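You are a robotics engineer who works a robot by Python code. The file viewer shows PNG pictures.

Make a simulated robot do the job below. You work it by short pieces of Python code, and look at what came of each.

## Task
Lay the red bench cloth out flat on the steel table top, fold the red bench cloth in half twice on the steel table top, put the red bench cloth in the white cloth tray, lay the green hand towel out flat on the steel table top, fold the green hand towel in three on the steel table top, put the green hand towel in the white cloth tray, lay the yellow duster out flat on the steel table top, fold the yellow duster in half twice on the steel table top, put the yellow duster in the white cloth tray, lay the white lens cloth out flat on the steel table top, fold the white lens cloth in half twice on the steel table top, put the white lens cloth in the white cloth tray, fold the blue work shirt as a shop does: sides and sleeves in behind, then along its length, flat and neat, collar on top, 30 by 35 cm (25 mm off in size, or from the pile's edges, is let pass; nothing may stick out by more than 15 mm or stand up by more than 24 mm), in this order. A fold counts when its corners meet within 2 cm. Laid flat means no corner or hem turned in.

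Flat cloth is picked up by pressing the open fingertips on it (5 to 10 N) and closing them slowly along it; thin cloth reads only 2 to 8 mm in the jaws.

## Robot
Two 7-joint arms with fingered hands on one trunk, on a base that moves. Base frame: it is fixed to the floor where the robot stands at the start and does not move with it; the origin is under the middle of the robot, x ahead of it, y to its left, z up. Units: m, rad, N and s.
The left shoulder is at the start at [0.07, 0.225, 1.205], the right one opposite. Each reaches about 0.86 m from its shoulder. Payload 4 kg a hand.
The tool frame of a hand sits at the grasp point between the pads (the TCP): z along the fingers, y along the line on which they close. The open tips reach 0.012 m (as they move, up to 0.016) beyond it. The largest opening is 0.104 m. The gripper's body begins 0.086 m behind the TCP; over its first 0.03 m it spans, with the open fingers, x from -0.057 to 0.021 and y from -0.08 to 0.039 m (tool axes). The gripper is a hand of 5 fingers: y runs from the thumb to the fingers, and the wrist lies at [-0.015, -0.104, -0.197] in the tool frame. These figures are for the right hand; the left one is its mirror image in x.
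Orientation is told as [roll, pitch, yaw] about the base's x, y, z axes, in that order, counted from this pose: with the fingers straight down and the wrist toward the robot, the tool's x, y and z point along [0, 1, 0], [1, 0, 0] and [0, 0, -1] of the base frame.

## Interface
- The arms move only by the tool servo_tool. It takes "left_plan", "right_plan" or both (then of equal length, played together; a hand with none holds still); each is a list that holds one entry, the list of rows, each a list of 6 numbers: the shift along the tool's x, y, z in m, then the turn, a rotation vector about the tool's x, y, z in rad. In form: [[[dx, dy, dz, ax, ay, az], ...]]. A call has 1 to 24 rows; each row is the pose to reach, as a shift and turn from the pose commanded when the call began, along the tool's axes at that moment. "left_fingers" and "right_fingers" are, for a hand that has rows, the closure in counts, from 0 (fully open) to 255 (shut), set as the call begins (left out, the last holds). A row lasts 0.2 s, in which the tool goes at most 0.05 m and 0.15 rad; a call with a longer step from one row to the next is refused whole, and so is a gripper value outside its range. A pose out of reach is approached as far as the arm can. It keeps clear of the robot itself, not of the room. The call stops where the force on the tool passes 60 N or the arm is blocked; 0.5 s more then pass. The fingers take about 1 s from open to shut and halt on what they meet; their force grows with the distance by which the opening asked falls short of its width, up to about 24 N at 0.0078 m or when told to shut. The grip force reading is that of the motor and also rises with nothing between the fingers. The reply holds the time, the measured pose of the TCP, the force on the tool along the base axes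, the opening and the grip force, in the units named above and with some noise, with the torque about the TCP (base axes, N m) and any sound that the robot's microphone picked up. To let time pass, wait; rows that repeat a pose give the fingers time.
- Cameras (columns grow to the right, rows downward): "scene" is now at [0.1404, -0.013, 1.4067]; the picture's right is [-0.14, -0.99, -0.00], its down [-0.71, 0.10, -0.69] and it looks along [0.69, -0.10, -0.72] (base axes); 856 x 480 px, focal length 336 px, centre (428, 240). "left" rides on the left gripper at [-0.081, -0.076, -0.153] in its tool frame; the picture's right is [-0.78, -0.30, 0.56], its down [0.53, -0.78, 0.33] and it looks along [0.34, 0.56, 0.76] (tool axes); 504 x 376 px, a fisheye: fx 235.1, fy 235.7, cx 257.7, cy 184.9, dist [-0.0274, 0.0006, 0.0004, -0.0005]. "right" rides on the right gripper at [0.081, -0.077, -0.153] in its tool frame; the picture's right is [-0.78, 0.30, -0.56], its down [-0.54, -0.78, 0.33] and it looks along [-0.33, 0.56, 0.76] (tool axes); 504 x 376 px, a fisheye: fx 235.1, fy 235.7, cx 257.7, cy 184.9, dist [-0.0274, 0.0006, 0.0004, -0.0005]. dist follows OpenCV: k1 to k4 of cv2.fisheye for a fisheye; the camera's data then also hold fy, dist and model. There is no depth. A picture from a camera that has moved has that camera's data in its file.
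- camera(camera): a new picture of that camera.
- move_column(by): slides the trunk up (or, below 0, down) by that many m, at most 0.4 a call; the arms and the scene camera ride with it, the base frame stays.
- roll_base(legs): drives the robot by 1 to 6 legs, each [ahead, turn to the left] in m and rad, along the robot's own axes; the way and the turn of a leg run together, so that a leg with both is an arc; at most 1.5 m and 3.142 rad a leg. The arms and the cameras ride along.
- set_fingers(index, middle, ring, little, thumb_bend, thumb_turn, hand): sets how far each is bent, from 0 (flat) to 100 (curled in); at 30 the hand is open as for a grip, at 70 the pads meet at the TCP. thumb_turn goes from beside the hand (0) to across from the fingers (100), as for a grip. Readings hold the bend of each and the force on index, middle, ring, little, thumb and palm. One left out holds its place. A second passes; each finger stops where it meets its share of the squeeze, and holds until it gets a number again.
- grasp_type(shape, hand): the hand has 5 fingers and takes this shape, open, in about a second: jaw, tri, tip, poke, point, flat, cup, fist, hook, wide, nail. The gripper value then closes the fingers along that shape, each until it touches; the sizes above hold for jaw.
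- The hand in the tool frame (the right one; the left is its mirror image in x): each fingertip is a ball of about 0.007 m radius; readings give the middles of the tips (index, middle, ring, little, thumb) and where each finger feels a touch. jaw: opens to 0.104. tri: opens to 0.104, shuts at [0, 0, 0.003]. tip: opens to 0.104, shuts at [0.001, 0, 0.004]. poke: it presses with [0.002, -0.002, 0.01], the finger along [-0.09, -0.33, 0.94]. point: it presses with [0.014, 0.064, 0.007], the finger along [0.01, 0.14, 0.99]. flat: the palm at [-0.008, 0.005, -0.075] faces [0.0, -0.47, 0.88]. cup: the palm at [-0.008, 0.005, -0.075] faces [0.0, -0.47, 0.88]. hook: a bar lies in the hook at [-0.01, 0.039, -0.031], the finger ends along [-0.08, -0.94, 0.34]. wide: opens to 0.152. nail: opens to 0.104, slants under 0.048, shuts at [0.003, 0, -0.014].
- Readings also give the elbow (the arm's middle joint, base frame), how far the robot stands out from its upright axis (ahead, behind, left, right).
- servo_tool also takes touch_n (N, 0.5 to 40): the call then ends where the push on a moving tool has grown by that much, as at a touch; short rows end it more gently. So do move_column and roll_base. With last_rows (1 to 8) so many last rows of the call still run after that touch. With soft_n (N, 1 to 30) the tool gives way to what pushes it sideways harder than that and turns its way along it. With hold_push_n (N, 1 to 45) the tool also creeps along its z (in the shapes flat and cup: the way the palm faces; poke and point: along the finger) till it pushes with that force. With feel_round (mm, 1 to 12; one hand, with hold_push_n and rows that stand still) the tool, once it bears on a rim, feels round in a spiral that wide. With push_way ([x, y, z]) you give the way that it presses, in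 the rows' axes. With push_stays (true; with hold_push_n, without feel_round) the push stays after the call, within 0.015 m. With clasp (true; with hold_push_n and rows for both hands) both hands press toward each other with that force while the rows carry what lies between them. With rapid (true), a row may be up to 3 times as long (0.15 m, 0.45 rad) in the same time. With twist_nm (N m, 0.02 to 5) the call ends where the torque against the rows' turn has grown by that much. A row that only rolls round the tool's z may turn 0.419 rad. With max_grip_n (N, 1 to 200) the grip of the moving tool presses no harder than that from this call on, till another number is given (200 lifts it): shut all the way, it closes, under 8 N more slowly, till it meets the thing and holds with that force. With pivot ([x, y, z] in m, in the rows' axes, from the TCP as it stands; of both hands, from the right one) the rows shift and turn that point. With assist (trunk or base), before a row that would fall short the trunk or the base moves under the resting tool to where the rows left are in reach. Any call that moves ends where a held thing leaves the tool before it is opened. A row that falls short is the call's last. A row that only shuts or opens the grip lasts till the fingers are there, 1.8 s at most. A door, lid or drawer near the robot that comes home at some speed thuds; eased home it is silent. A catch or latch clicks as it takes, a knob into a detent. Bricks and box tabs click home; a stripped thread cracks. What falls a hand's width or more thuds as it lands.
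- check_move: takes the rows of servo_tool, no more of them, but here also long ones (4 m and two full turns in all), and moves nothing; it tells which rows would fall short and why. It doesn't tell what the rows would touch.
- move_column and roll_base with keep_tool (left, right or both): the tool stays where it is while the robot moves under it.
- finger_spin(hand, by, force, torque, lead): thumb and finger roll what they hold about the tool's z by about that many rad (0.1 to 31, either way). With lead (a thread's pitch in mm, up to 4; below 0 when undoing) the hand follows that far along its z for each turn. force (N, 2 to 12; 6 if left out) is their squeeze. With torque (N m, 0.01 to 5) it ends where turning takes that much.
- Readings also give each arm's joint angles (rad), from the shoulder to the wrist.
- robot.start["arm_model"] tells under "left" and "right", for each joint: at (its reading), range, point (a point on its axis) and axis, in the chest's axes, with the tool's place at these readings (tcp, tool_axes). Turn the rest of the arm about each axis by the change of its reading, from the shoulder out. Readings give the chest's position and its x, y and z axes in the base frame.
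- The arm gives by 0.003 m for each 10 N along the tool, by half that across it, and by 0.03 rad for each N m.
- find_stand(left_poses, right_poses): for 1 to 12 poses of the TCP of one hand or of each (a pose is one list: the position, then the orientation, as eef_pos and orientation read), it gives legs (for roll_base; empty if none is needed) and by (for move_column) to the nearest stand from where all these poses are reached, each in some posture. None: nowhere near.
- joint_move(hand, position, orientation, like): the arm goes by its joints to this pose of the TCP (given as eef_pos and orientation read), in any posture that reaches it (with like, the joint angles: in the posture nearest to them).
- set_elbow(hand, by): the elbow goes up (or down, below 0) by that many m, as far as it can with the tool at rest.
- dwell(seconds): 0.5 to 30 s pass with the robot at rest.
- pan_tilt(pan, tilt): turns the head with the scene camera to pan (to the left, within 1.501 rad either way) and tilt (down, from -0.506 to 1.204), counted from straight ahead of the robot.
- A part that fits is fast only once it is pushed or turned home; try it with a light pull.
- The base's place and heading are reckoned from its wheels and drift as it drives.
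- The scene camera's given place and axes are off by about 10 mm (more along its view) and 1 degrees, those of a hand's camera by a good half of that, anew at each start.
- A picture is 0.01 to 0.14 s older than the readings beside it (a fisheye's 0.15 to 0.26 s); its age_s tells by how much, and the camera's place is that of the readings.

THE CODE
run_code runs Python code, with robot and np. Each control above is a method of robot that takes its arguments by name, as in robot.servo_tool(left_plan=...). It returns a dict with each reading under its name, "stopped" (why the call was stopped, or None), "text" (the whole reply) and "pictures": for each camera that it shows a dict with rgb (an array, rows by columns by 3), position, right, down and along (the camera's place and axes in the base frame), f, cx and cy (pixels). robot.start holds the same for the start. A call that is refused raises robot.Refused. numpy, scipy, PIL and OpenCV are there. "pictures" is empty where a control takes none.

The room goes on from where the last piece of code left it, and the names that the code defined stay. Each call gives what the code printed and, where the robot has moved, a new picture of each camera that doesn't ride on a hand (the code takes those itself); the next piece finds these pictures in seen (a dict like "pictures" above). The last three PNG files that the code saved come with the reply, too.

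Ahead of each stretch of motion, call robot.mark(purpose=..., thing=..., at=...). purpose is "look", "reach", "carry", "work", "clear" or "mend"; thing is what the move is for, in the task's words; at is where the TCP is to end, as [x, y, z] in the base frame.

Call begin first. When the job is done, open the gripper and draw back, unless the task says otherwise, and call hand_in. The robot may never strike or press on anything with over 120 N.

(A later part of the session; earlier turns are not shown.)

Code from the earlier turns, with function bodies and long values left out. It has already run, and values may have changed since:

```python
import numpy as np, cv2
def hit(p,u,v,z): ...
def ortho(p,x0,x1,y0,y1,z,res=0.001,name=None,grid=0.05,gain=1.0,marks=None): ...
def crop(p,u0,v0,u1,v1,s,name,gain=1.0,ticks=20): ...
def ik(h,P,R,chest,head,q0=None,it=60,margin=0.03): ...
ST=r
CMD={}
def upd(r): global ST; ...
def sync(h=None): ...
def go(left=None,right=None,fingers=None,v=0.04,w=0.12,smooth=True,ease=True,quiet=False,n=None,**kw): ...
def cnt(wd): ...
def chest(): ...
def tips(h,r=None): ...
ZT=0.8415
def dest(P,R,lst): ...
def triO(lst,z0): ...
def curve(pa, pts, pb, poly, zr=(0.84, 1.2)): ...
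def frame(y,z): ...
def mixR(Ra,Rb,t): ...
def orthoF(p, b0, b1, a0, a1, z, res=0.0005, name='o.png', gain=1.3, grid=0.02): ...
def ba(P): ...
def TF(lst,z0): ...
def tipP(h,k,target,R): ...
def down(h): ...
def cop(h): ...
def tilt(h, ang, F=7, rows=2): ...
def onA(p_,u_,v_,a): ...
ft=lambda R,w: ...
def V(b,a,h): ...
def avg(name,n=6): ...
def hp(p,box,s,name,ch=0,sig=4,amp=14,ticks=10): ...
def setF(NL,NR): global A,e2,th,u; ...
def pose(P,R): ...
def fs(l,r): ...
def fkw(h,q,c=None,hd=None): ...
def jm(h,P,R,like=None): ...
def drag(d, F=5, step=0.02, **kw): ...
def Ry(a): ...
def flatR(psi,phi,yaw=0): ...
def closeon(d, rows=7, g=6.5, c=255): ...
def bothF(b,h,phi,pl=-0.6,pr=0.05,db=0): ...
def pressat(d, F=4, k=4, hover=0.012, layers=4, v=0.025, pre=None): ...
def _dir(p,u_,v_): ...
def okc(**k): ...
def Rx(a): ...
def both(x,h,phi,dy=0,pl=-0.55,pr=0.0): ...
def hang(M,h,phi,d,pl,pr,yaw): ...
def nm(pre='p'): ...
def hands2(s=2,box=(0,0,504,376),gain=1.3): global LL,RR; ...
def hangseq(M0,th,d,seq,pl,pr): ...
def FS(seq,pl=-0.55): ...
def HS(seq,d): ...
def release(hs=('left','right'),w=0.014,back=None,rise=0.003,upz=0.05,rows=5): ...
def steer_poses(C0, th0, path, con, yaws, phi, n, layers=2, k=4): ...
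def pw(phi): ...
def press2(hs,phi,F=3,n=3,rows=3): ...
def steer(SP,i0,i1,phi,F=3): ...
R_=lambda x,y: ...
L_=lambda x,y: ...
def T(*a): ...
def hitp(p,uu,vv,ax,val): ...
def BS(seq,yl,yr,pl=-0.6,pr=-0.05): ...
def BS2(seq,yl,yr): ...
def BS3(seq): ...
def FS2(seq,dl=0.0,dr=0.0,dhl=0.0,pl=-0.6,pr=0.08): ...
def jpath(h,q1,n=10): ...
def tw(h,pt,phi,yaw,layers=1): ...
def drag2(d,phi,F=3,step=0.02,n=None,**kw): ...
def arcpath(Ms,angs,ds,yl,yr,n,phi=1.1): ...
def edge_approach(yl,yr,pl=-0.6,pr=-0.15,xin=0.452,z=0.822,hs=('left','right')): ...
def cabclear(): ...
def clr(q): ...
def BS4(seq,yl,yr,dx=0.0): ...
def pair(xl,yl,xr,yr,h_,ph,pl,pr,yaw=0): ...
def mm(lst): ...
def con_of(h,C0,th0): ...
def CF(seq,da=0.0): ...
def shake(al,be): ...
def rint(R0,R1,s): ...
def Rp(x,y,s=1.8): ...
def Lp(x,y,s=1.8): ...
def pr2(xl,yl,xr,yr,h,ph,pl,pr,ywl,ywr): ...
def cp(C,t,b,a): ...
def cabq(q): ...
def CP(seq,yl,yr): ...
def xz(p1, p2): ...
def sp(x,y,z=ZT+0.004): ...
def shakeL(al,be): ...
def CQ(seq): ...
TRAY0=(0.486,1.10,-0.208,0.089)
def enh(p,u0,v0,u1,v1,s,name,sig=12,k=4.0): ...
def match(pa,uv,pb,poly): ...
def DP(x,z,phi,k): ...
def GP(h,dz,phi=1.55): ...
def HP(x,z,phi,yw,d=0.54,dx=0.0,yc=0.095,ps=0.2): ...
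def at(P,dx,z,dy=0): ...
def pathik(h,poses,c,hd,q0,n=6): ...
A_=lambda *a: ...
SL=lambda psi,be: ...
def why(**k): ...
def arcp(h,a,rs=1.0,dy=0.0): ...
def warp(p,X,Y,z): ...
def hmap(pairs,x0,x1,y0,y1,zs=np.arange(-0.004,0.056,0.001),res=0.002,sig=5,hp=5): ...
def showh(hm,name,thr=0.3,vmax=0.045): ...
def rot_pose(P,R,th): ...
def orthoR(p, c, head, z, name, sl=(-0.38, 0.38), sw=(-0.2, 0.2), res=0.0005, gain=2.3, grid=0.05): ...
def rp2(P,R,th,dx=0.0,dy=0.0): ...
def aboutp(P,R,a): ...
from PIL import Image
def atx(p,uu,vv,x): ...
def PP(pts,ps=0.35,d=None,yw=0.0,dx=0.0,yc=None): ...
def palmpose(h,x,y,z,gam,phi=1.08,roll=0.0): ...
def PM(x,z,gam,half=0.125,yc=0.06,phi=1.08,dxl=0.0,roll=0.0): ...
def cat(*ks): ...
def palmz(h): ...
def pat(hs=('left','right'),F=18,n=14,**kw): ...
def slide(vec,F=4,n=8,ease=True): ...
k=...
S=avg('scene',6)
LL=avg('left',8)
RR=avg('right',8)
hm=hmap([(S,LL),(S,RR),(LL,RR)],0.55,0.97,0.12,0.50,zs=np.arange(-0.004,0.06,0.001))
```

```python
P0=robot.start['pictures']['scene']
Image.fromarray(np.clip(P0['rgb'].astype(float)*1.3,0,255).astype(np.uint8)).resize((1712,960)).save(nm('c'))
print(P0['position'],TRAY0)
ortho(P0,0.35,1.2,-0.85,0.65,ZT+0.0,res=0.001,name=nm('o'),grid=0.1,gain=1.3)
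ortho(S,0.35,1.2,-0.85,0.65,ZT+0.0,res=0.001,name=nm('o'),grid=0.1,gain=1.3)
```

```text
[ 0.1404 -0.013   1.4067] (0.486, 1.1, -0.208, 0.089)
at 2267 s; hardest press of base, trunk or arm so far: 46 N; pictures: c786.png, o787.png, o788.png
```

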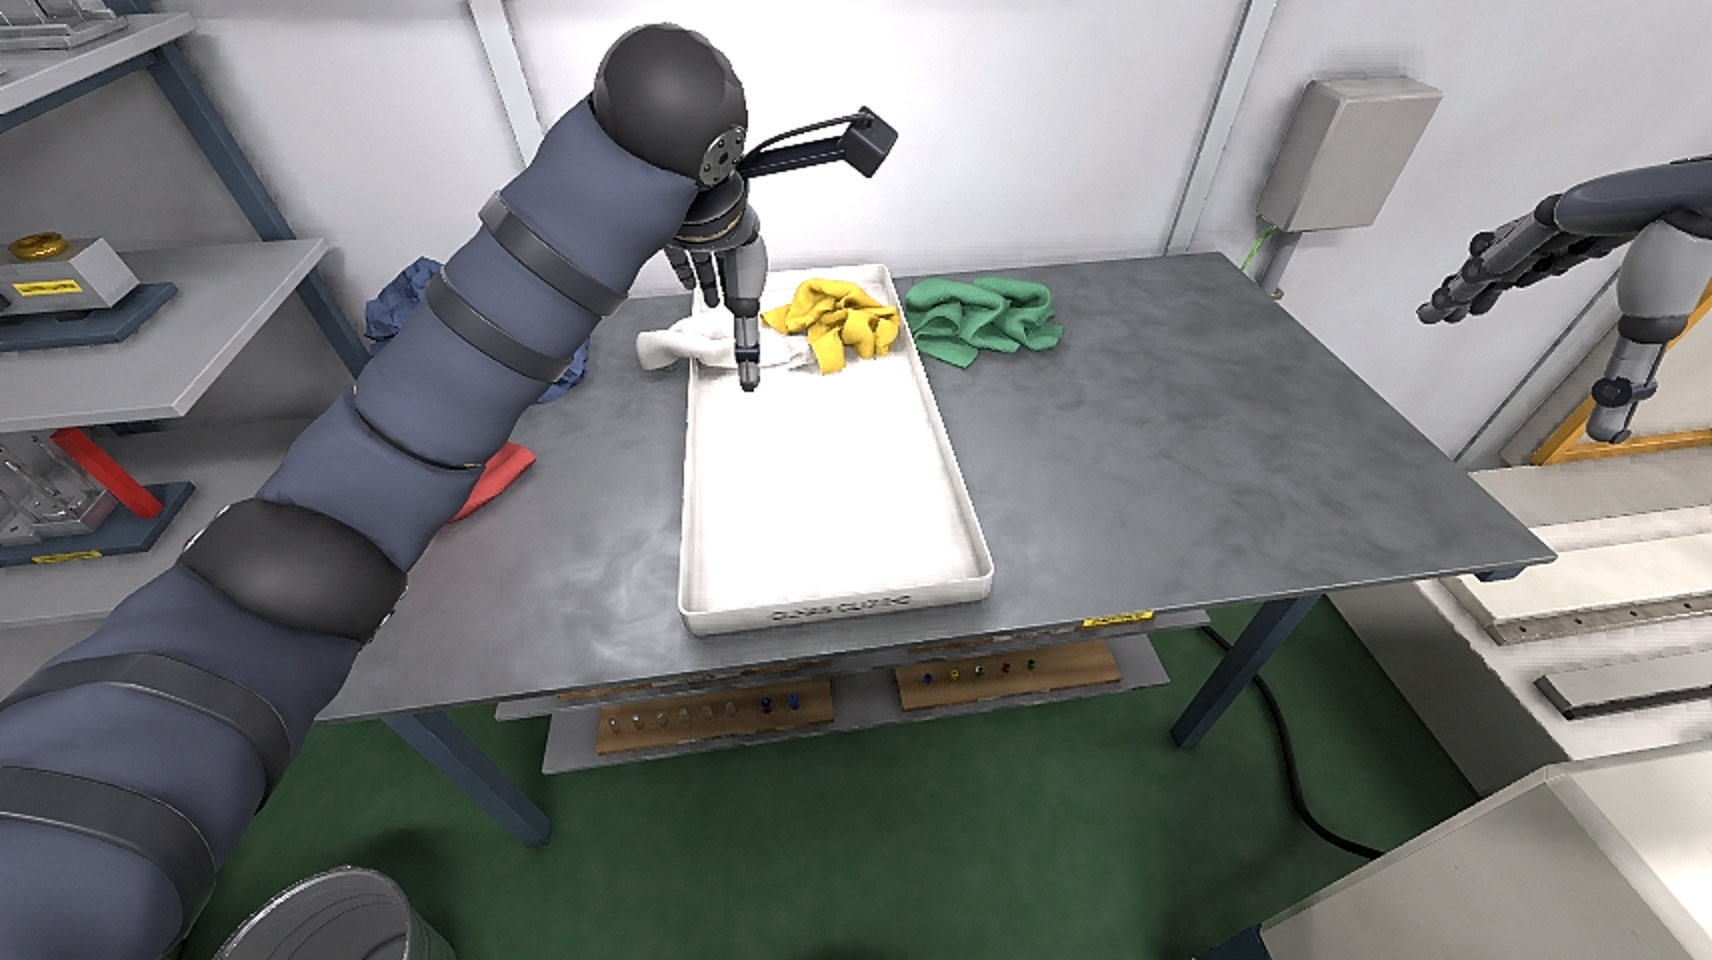

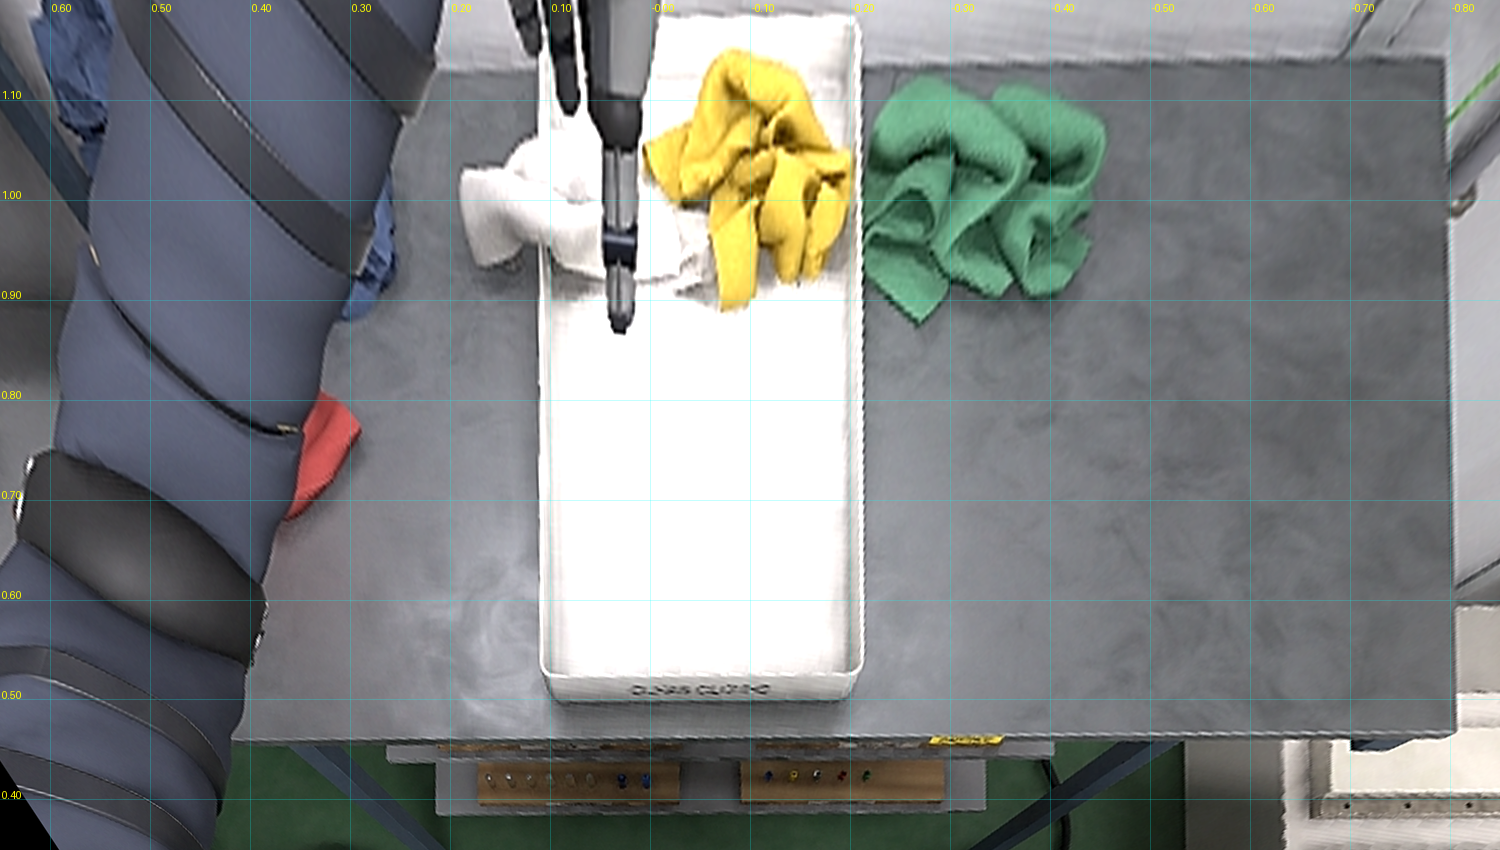

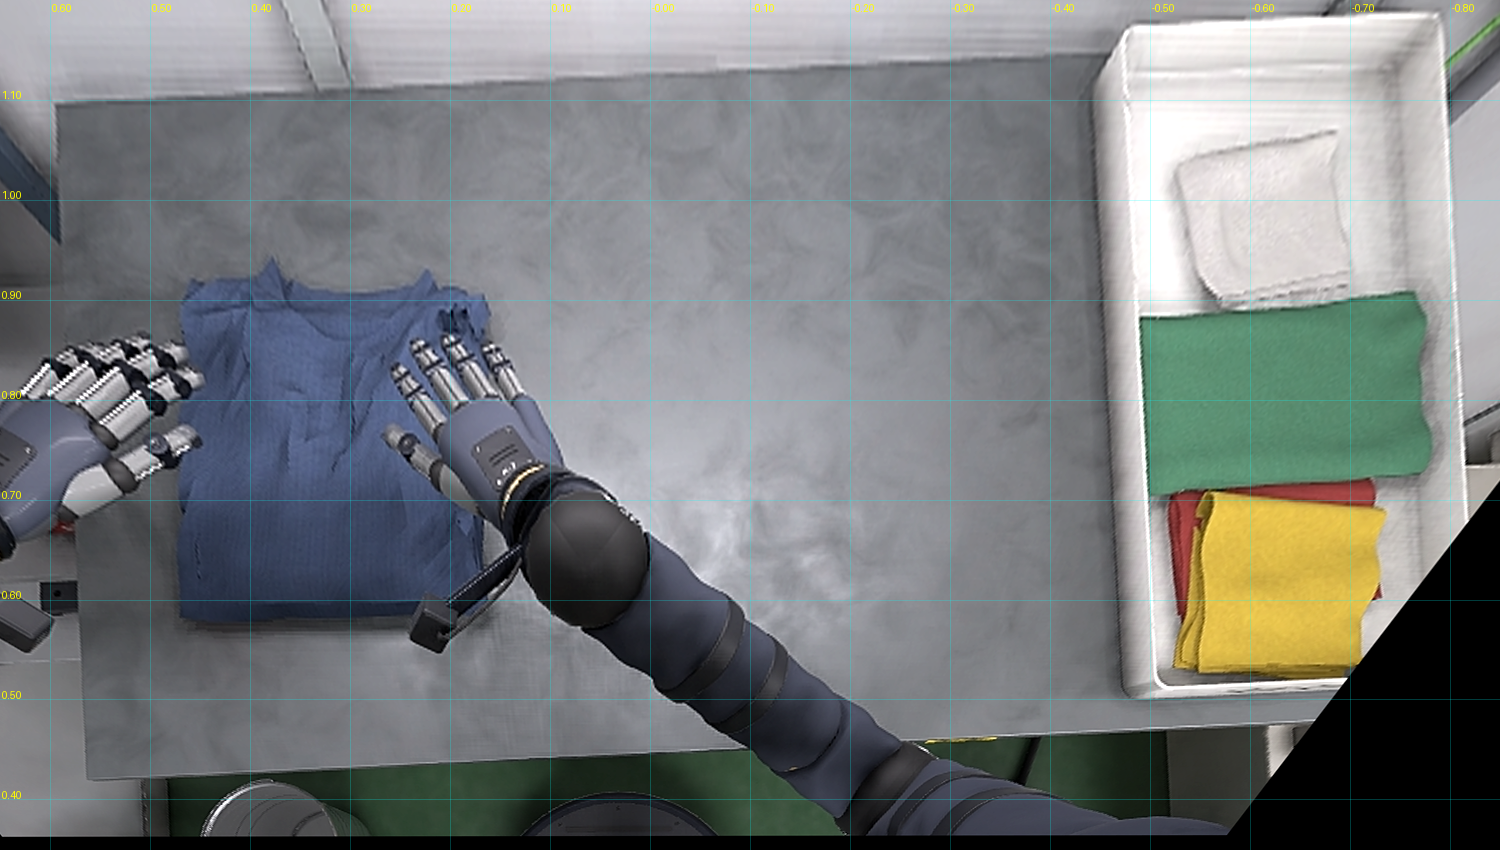

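```python
print(np.round(shake(0,1.1),2)); print(np.round(shake(0.2,1.1),2))
crop(S,590,125,856,390,4,nm('c'),gain=1.2)
# rim line of the left wall: rays cut with several heights
for (a,b) in [(607,150),(650,212),(690,280),(733,358)]:
    print(np.round(hit(S,a,b,0.887),3))
ch,hd=chest()
q0=np.array(ST['right_joint angles'])
for yw in (0.0,0.2,-0.2):
  for pit in (1.1,1.3):
    R=shake(yw,pit)
    poses=[(np.array([0.80,-0.46,0.96]),R),(np.array([0.80,-0.46,0.878]),R),(np.array([0.79,-0.18,0.878]),R),(np.array([0.777,0.11,0.878]),R)]
    print(yw,pit,why(right=poses))
```

```text
[[ 0.89  0.    0.45]
 [ 0.   -1.    0.  ]
 [ 0.45  0.   -0.89]]
[[ 0.87  0.2   0.44]
 [ 0.18 -0.98  0.09]
 [ 0.45  0.   -0.89]]
[ 1.053 -0.429  0.887]
[ 0.838 -0.452  0.887]
[ 0.666 -0.458  0.887]
[ 0.522 -0.458  0.887]
0.0 1.1 []
0.0 1.3 ["right hand would fall short: row 4 (row 4: the arm would meet the robot's body; short by 0.008 m and 0.0 rad; the last pose is in reach with the trunk moved by -0.1 m; with assist the robot looks for a place from which the rows ar"]
0.2 1.1 []
0.2 1.3 []
-0.2 1.1 ["right hand would fall short: row 4 (row 4: the arm would meet the robot's body; short by 0.149 m and 0.0 rad; the last pose is in reach with the trunk moved by -0.15 m; with assist the robot looks for a place from which the rows a"]
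-0.2 1.3 ["right hand would fall short: row 4 (row 4: the arm would meet the robot's body; short by 0.034 m and 0.0 rad; no clear posture reaches the last pose from here; it does with the base 0.1 m ahead and 0.0 to the left; it does with th"]
at 2267 s; hardest press of base, trunk or arm so far: 46 N; pictures: scene, c789.png
```

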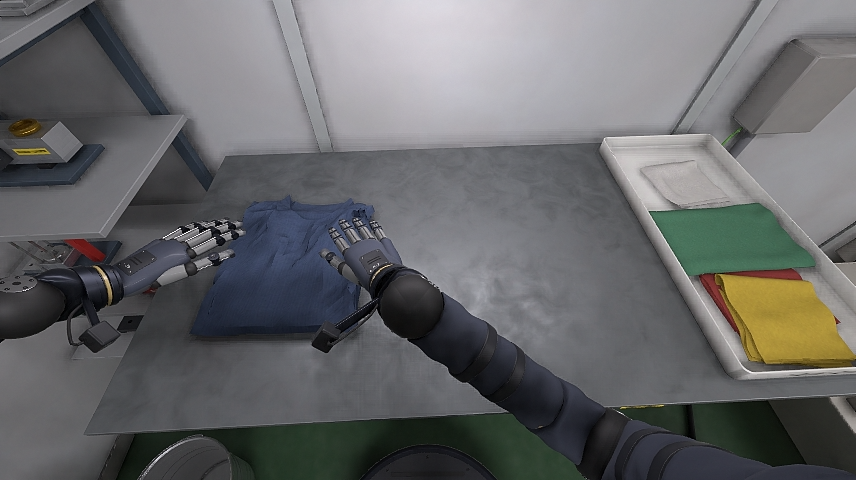

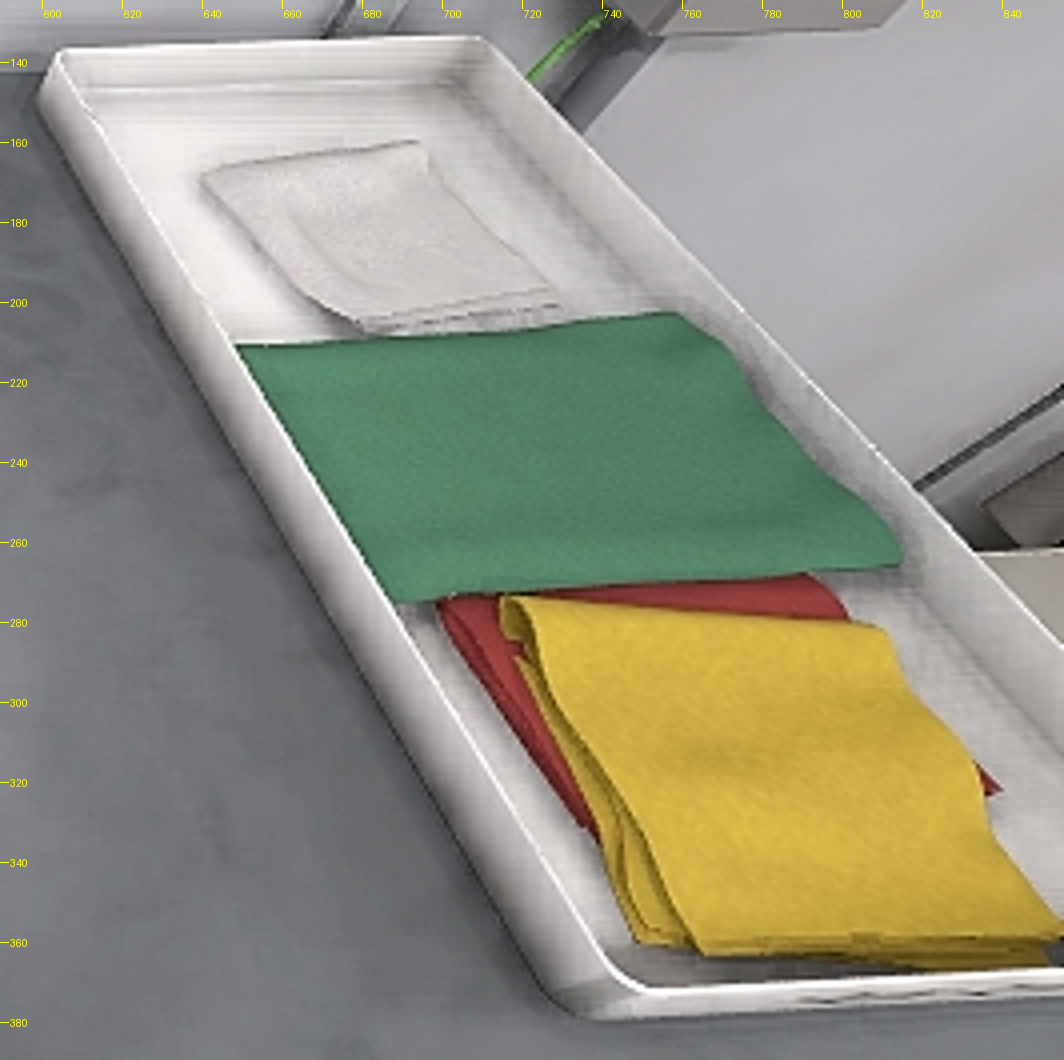

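```python
robot.mark(purpose='reach',thing='white cloth tray',at=[0.795,-0.455,0.878])
upd(robot.grasp_type(shape='tri',hand='right')); sync()
Lp=[(np.array([0.61,0.40,0.97]),flatR(0,1.1,-0.4)),(np.array([0.57,0.385,0.99]),flatR(0,0.9,-0.3)),(np.array([0.54,0.37,1.0]),flatR(0,0.75,-0.2))]
Rp=[(np.array([0.68,0.03,0.985]),rint(CMD['right'][1],shake(0.1,1.1),0.25)),(np.array([0.75,-0.25,0.99]),rint(CMD['right'][1],shake(0.1,1.1),0.75)),(np.array([0.795,-0.452,0.955]),shake(0.08,1.1))]
print(why(left=Lp,right=Rp)); print(np.round(tips('right'),3))
```

```text
[]
[[0.695 0.184 0.937]
 [0.706 0.171 0.936]
 [0.644 0.114 0.964]
 [0.648 0.1   0.97 ]
 [0.604 0.131 0.9  ]]
at 2268 s; hardest press of base, trunk or arm so far: 46 N; pictures: scene
```

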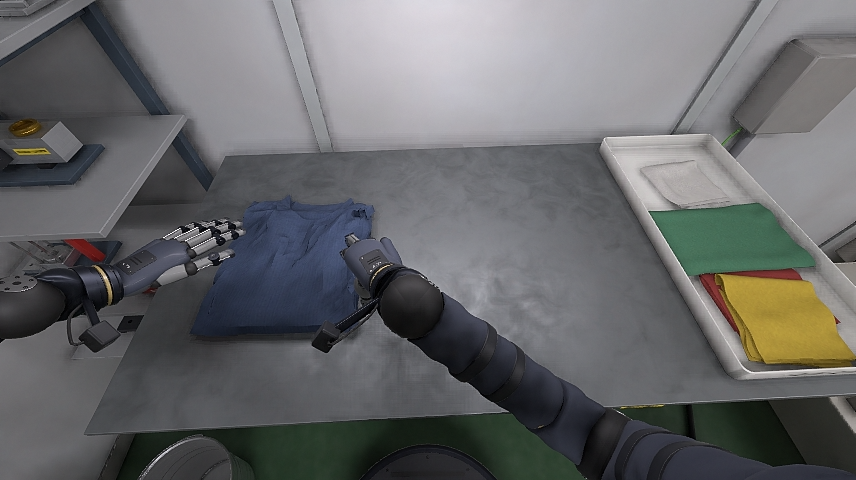

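```python
if okc(left=Lp,right=Rp):
    go(left=Lp,right=Rp,fingers={'right':cnt(0.024)},v=0.036,w=0.11)
print(np.round(tips('right'),4),cabclear())
S=avg('scene',4);RR=avg('right',6)
Image.fromarray(np.clip(RR['rgb'].astype(float)*1.3,0,255).astype(np.uint8)).resize((1260,940)).save(nm('c'))
ortho(S,0.53,0.98,0.10,0.53,ZT+0.018,res=0.0005,name=nm('o'),grid=0.05,gain=2.0)
```

```text
left p [0.5405, 0.3697, 0.9992] o [-0.003, -0.823, -0.202] F [0.1, -0.1, -0.3] w 0.0957 gf 0.1 ff [0.0, 0.0, 0.0, 0.0, 0.0, 0.0] el [0.0322, 0.4522, 1.1348]
right p [0.7978, -0.4527, 0.9508] o [0.472, 0.002, -1.492] F [0.4, 0.2, 0.6] w 0.0229 gf 0.0 ff [0.0, 0.1, 0.1, 0.1, 0.0, 0.0] el [0.4183, -0.3183, 0.9727]
t 2273.1 stopped None 
[[ 0.8088 -0.4709  0.9509]
 [ 0.7929 -0.4721  0.9432]
 [ 0.75   -0.4497  0.9893]
 [ 0.7373 -0.4492  0.989 ]
 [ 0.7968 -0.4326  0.9481]] 0.29
at 2273 s; hardest press of base, trunk or arm so far: 46 N; pictures: scene, c790.png, o791.png
```

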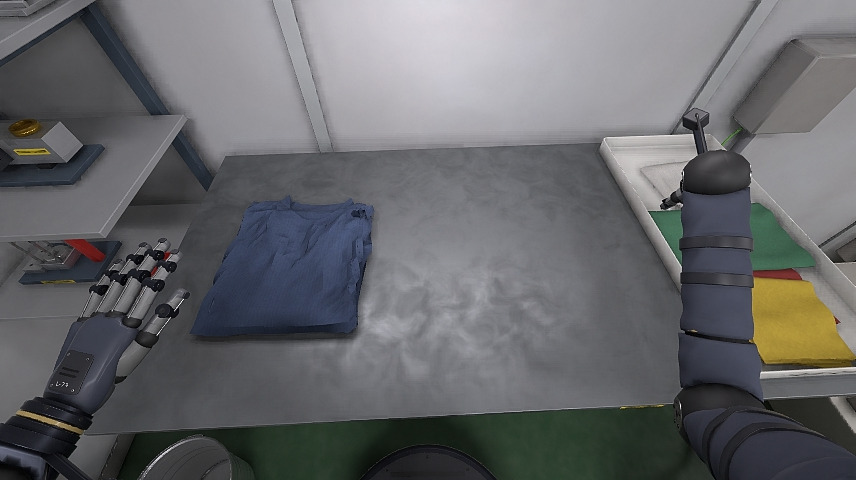

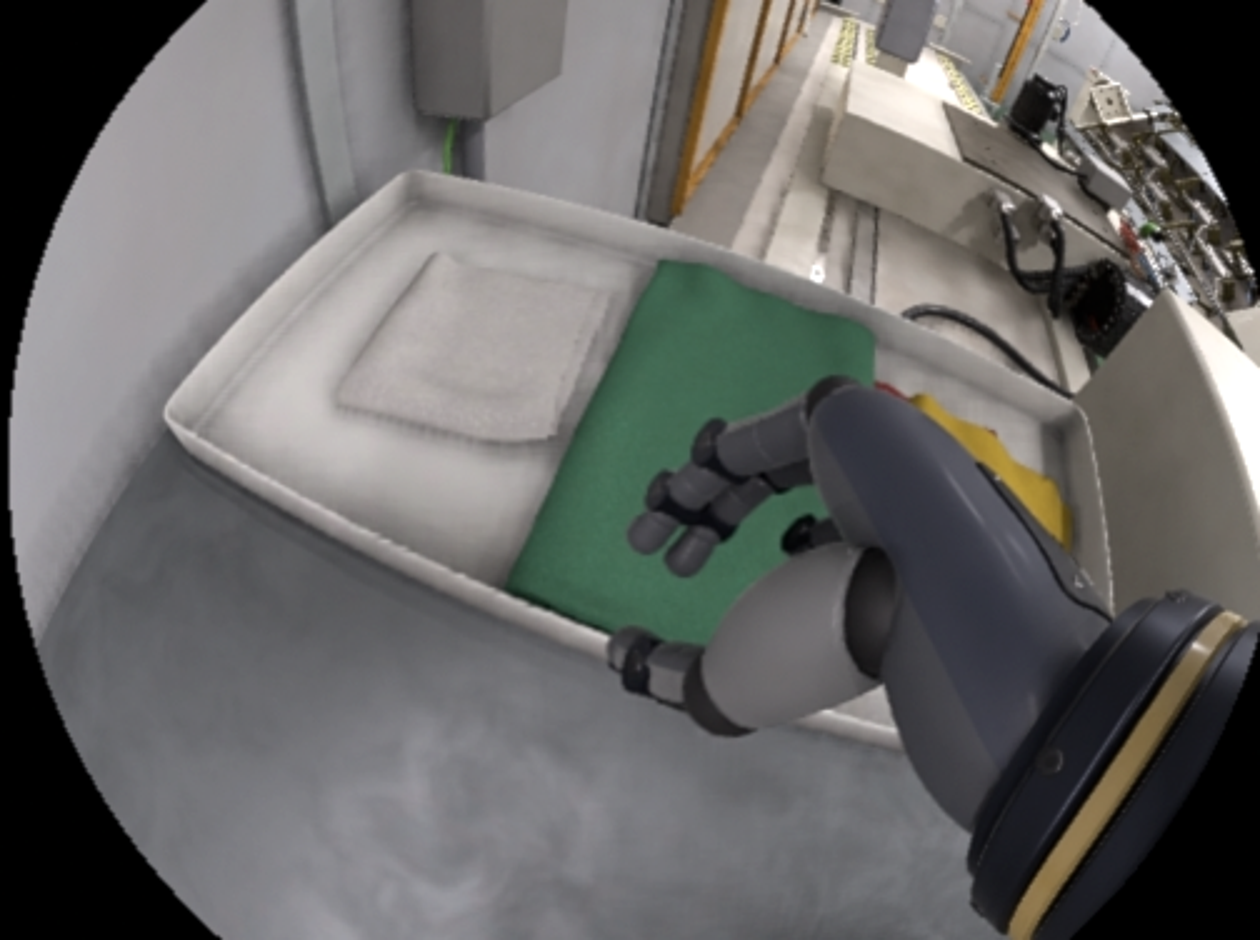

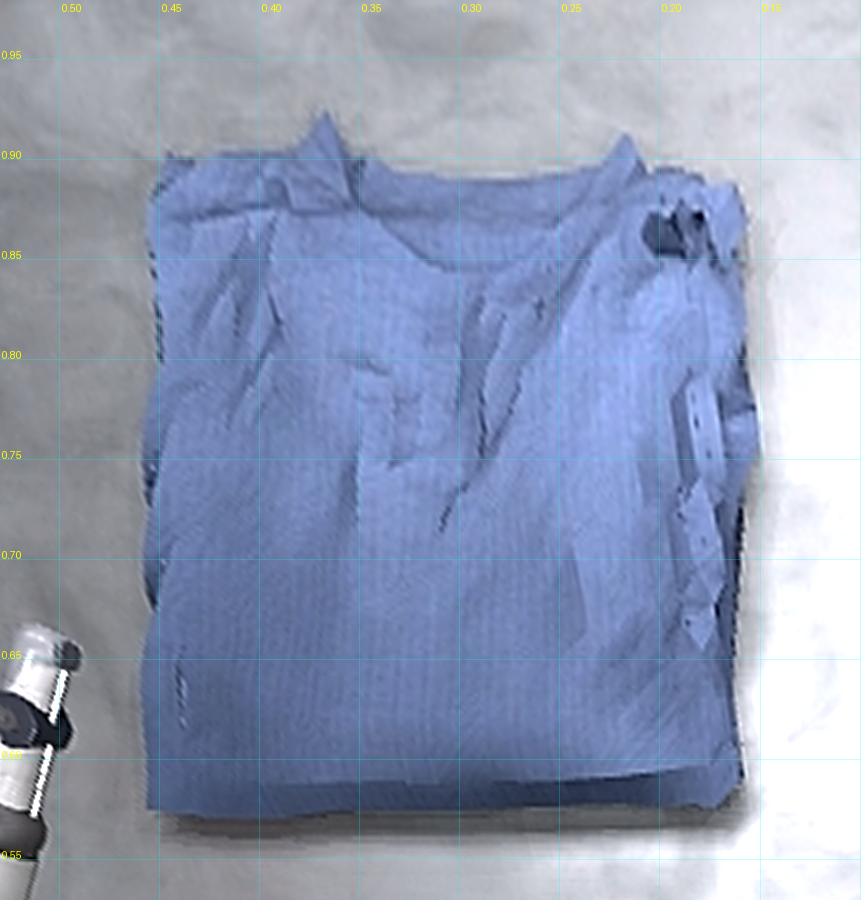

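```python
crop(RR,150,190,380,320,6,nm('c'),gain=1.5)
for z in (0.88,0.887,0.895):
    print(z,[np.round(hit(RR,a,b,z)[:2],3).tolist() for (a,b) in [(160,217),(203,238),(240,253),(332,283)]],[np.round(hit(S,a,b,z)[:2],3).tolist() for (a,b) in [(625.5,175),(648.5,211)]])
print('corner');T((S,605,137.5),(RR,67,163))
```

```text
0.88 [[0.915, -0.452], [0.857, -0.453], [0.812, -0.455], [0.702, -0.461]] [[0.966, -0.448], [0.847, -0.456]]
0.887 [[0.912, -0.45], [0.855, -0.451], [0.812, -0.453], [0.705, -0.459]] [[0.958, -0.442], [0.841, -0.45]]
0.895 [[0.908, -0.447], [0.853, -0.448], [0.812, -0.45], [0.708, -0.456]] [[0.949, -0.435], [0.833, -0.443]]
corner
[ 1.1171 -0.4475  0.8786] [0.0008, 0.0008]
at 2273 s; hardest press of base, trunk or arm so far: 46 N; pictures: c792.png
```

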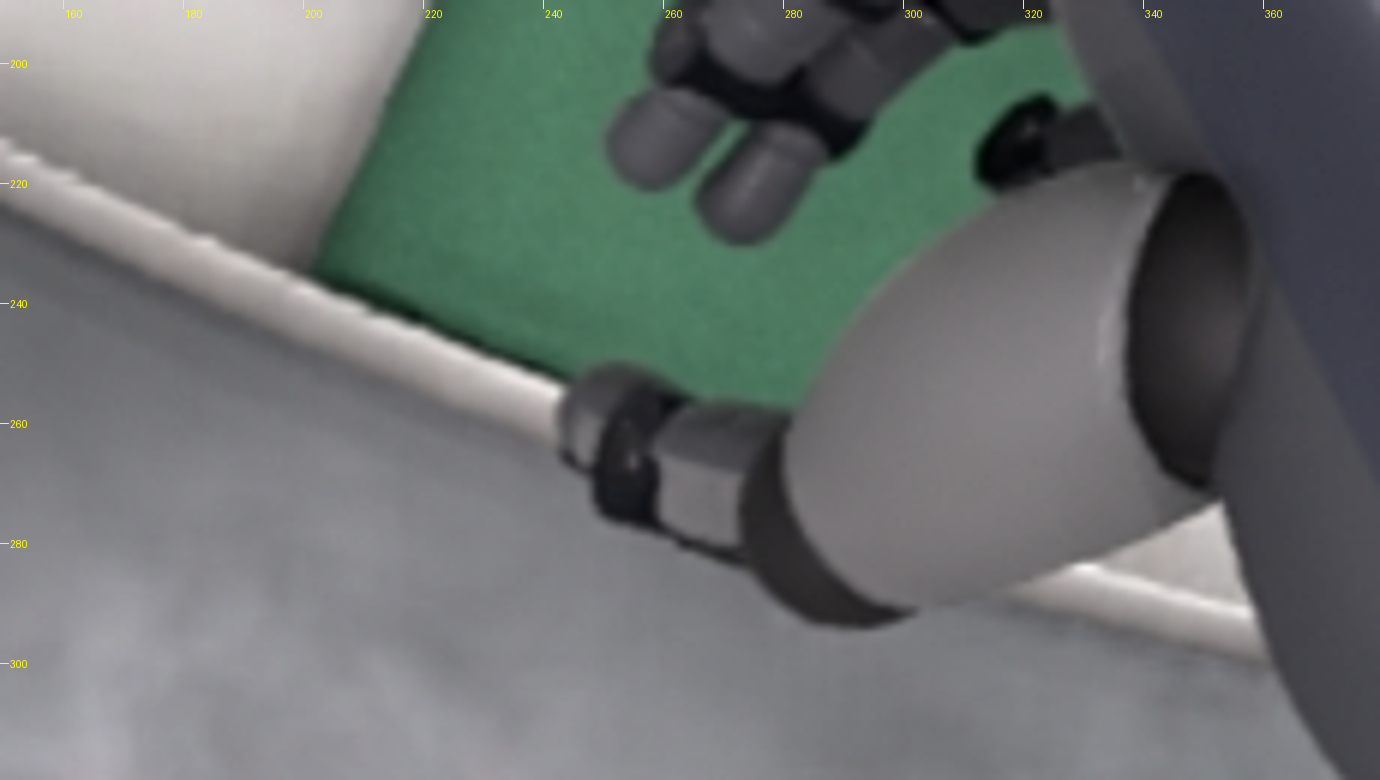

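```python
def TP(s,z=0.879):
    return (np.array([0.792-0.044*s,-0.454+0.010+s,z]),shake(0.06+0.30*s/0.568,1.25))
dn=[(np.array([0.792,-0.455,0.915]),shake(0.06,1.22)),(np.array([0.792,-0.455,0.879]),shake(0.06,1.25))]
full=dn+[TP(s) for s in (0.0,0.14,0.28,0.42,0.568)]
print(why(right=full))
q=np.array(ST['right_joint angles'])
for p in full[2:]:
    q,e,el=ik('right',*p,*chest(),q0=q); print(np.round(q,2),np.round(el,2))
if okc(right=full):
    go(right=dn,v=0.014,w=0.1)
    print(np.round(tips('right'),4))
    if abs(ST['right_force'][2])<3 and not ST['stopped']:
        robot.mark(purpose='carry',thing='white cloth tray',at=[0.767,0.124,0.879])
        go(right=[TP(0.0),TP(0.10),TP(0.22)],v=0.016,w=0.1)
S=avg('scene',3);RR=avg('right',3)
Image.fromarray(np.clip(RR['rgb'].astype(float)*1.3,0,255).astype(np.uint8)).resize((1008,752)).save(nm('c'))
ortho(S,0.35,1.2,-0.85,0.65,ZT+0.0,res=0.001,name=nm('o'),grid=0.1,gain=1.3)
```

```text
[]
[ 0.37  0.38  0.09  1.53 -0.25 -1.52  1.43] [ 0.41 -0.31  0.97]
[ 0.33  0.2  -0.1   1.7  -0.41 -1.67  1.51] [ 0.41 -0.25  0.95]
[ 0.35  0.   -0.33  1.7  -0.58 -1.77  1.61] [ 0.42 -0.18  0.94]
[ 0.4  -0.22 -0.52  1.52 -0.7  -1.81  1.74] [ 0.43 -0.11  0.96]
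[ 0.65 -0.37 -0.85  1.1  -0.46 -1.86  2.08] [ 0.48 -0.05  1.01]
right p [0.7939, -0.4527, 0.8762] o [0.319, 0.004, -1.503] F [0.2, -0.4, -0.1] w 0.0229 gf 0.0 ff [0.0, 0.0, 0.1, 0.0, 0.0, 0.0] el [0.4143, -0.3091, 0.9682]
t 2275.1 stopped None 
[[ 0.8046 -0.471   0.8748]
 [ 0.7878 -0.4721  0.8697]
 [ 0.7526 -0.4489  0.9215]
 [ 0.74   -0.4482  0.9231]
 [ 0.7927 -0.4326  0.8735]]
right p [0.7839, -0.225, 0.8756] o [0.321, -0.002, -1.396] F [-0.1, -1.5, -0.7] w 0.023 gf 0.0 ff [2.5, 0.0, 0.1, 0.0, 0.1, 0.0] el [0.4157, -0.2249, 0.9428]
t 2278.8 stopped None
at 2279 s; hardest press of base, trunk or arm so far: 46 N; pictures: scene, c793.png, o794.png
```

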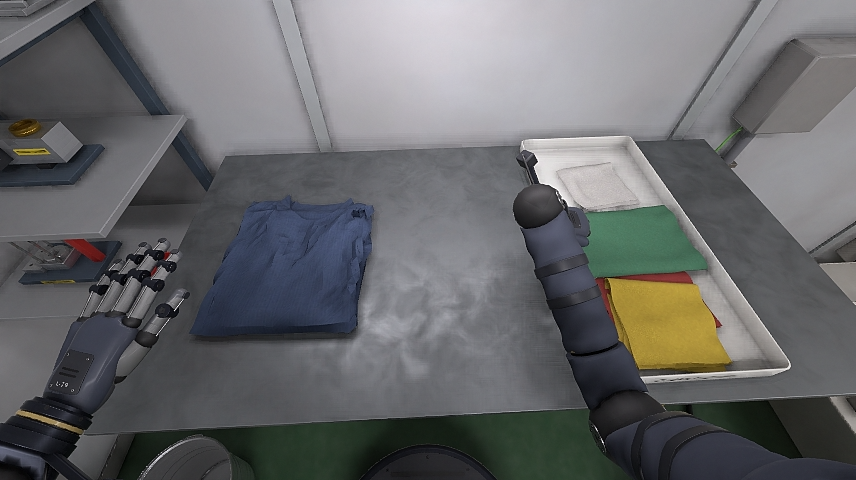

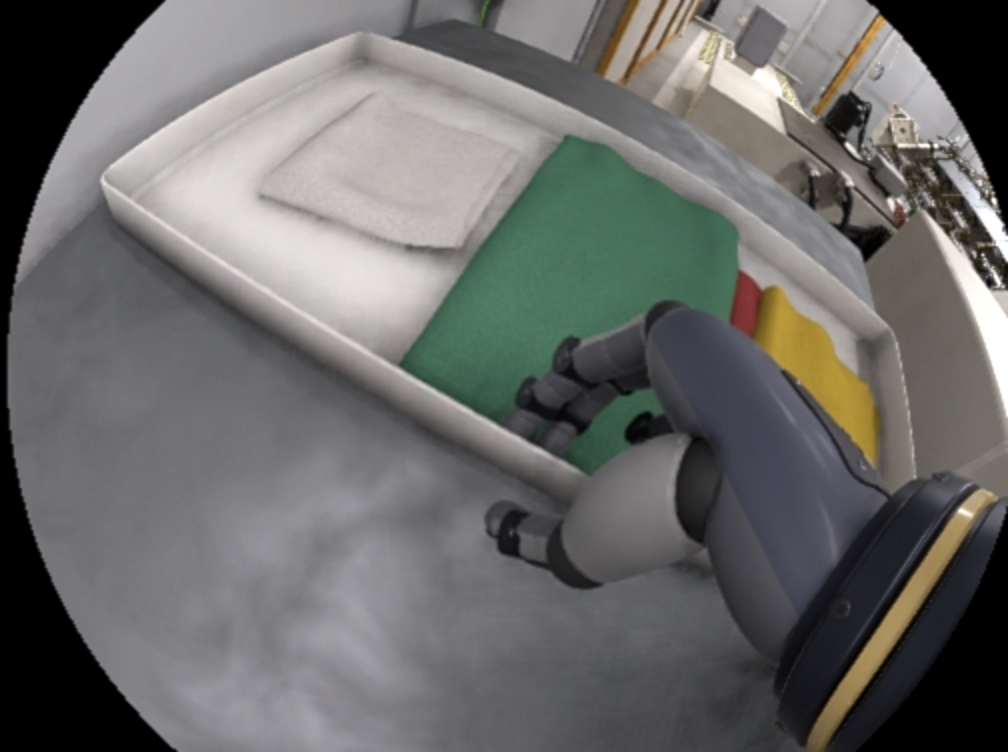

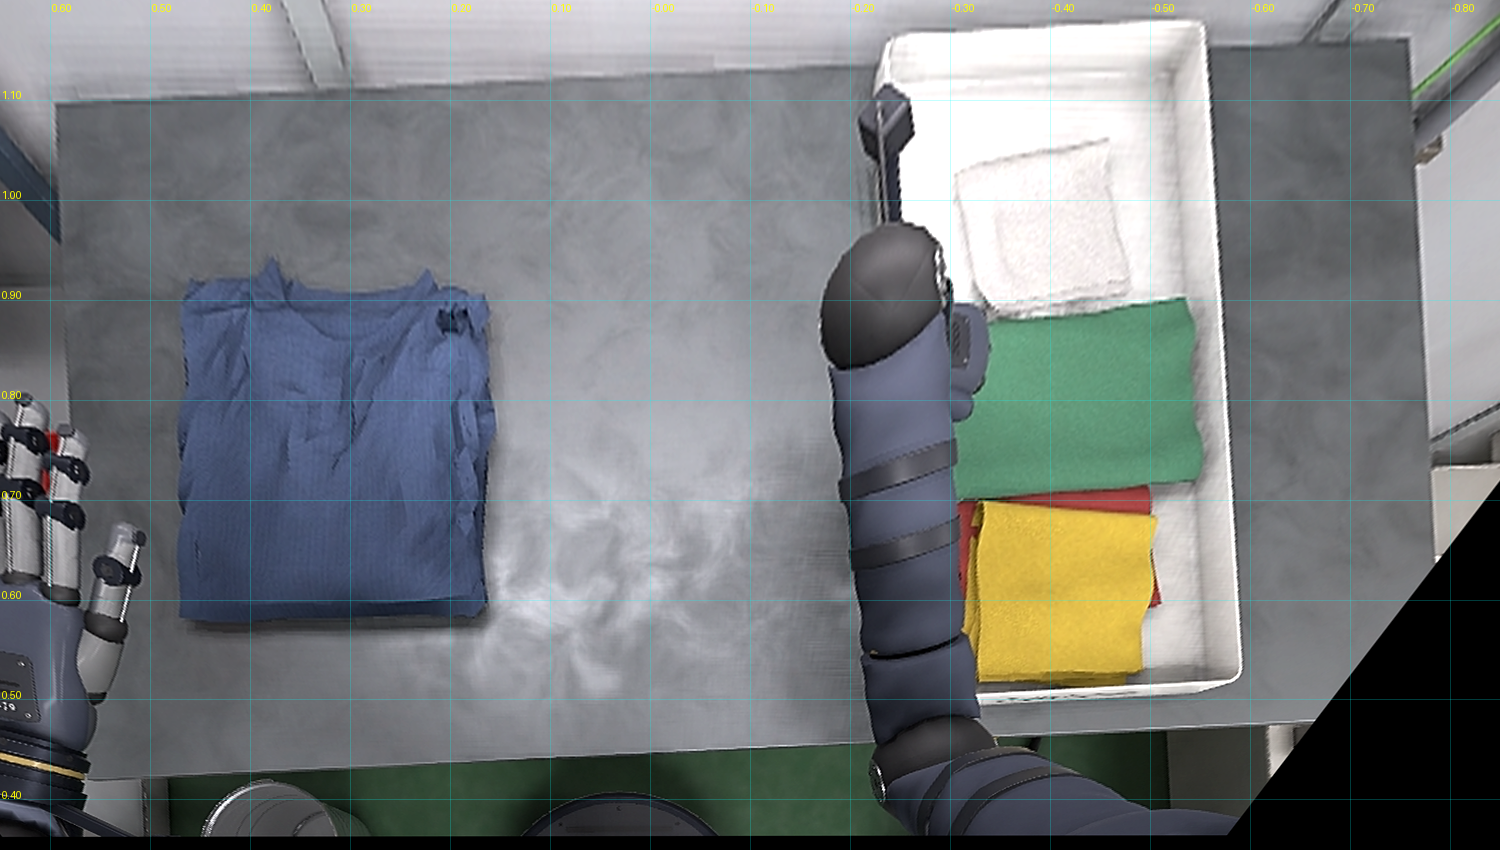

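```python
def TP2(s):
    f=(s-0.22)/(0.568-0.22); yw=0.176+(0.55-0.176)*f
    return (np.array([0.792-0.044*s-0.005*f,-0.444+s-0.008*f,0.880]),shake(yw,1.25-0.05*f))
rest=[TP2(s) for s in (0.33,0.45,0.568)]
q=np.array(ST['right_joint angles'])
for p in rest:
    q,e,el=ik('right',*p,*chest(),q0=q); print(np.round(q,2),np.round(el,2))
print(why(right=rest))
if okc(right=rest):
    go(right=rest,v=0.017,w=0.1)
print(np.round(tips('right'),4))
S=avg('scene',3);RR=avg('right',3)
Image.fromarray(np.clip(RR['rgb'].astype(float)*1.3,0,255).astype(np.uint8)).resize((1008,752)).save(nm('c'))
ortho(S,0.35,1.2,-0.85,0.65,ZT+0.0,res=0.001,name=nm('o'),grid=0.1,gain=1.3)
```

```text
[ 0.36 -0.   -0.45  1.7  -0.55 -1.79  1.65] [ 0.42 -0.18  0.94]
[ 0.4  -0.17 -0.62  1.57 -0.62 -1.77  1.72] [ 0.42 -0.12  0.95]
[ 0.46 -0.35 -0.74  1.33 -0.65 -1.7   1.8 ] [ 0.43 -0.06  0.98]
[]
right p [0.7646, 0.1165, 0.8766] o [0.37, 0.002, -1.023] F [0.1, -1.9, -0.2] w 0.0226 gf 0.0 ff [2.1, 0.1, 0.0, 0.1, 0.0, 0.1] el [0.5274, -0.1315, 1.0305]
t 2283.7 stopped None 
[[0.7826 0.1052 0.8758]
 [0.7684 0.0966 0.8697]
 [0.7242 0.0997 0.9197]
 [0.7127 0.0944 0.9207]
 [0.7544 0.1338 0.8739]]
at 2284 s; hardest press of base, trunk or arm so far: 46 N; pictures: scene, c795.png, o796.png
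```

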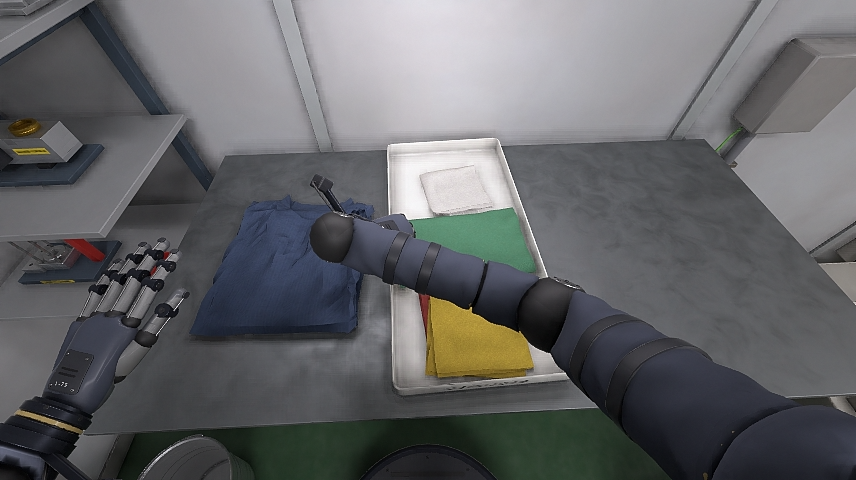

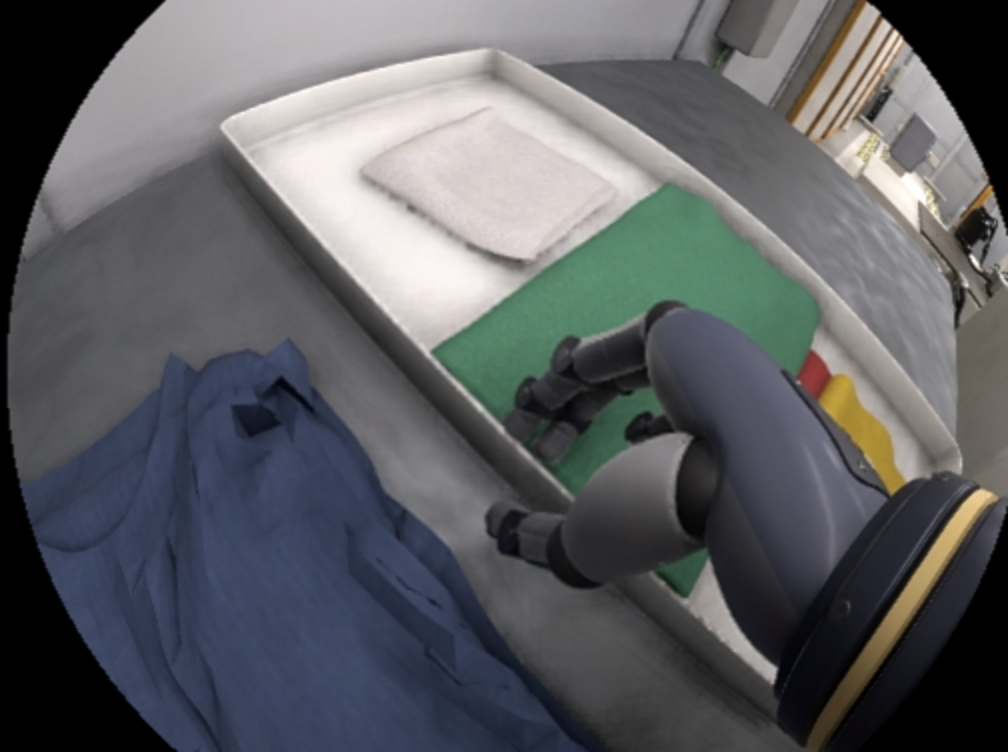

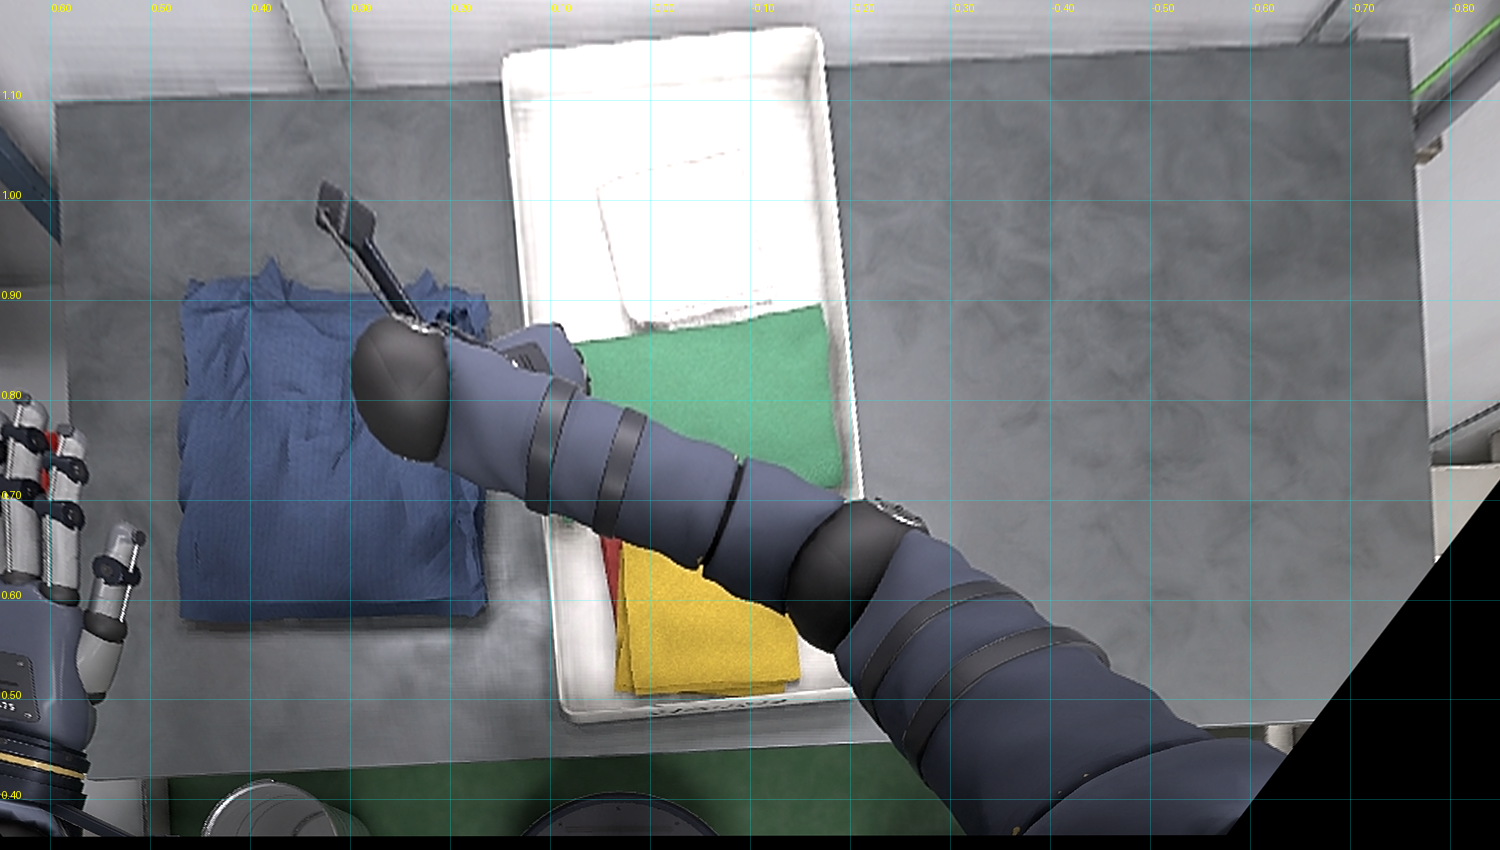

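```python
RRa=avg('right',8)
crop(RRa,0,150,300,376,5,nm('c'),gain=2.4)
robot.mark(purpose='clear',thing='white cloth tray',at=[0.52,-0.25,1.02])
R1=CMD['right'][1]
pth=[(np.array([0.765,0.111,0.895]),R1),(np.array([0.762,0.105,0.935]),R1),(np.array([0.72,0.06,0.99]),shake(0.5,1.15))]
print(why(right=pth))
if okc(right=pth):
    go(right=pth,v=0.02,w=0.1)
S=avg('scene',4);RR=avg('right',8)
Image.fromarray(np.clip(RR['rgb'].astype(float)*1.3,0,255).astype(np.uint8)).resize((1260,940)).save(nm('c'))
```

```text
[]
right p [0.7213, 0.06, 0.9889] o [0.421, 0.003, -1.07] F [0.1, -0.3, -0.1] w 0.0226 gf 0.0 ff [0.1, 0.0, 0.0, 0.0, 0.0, 0.1] el [0.5989, -0.2053, 1.1691]
t 2286.4 stopped None
at 2286 s; hardest press of base, trunk or arm so far: 46 N; pictures: scene, c797.png, c798.png
```

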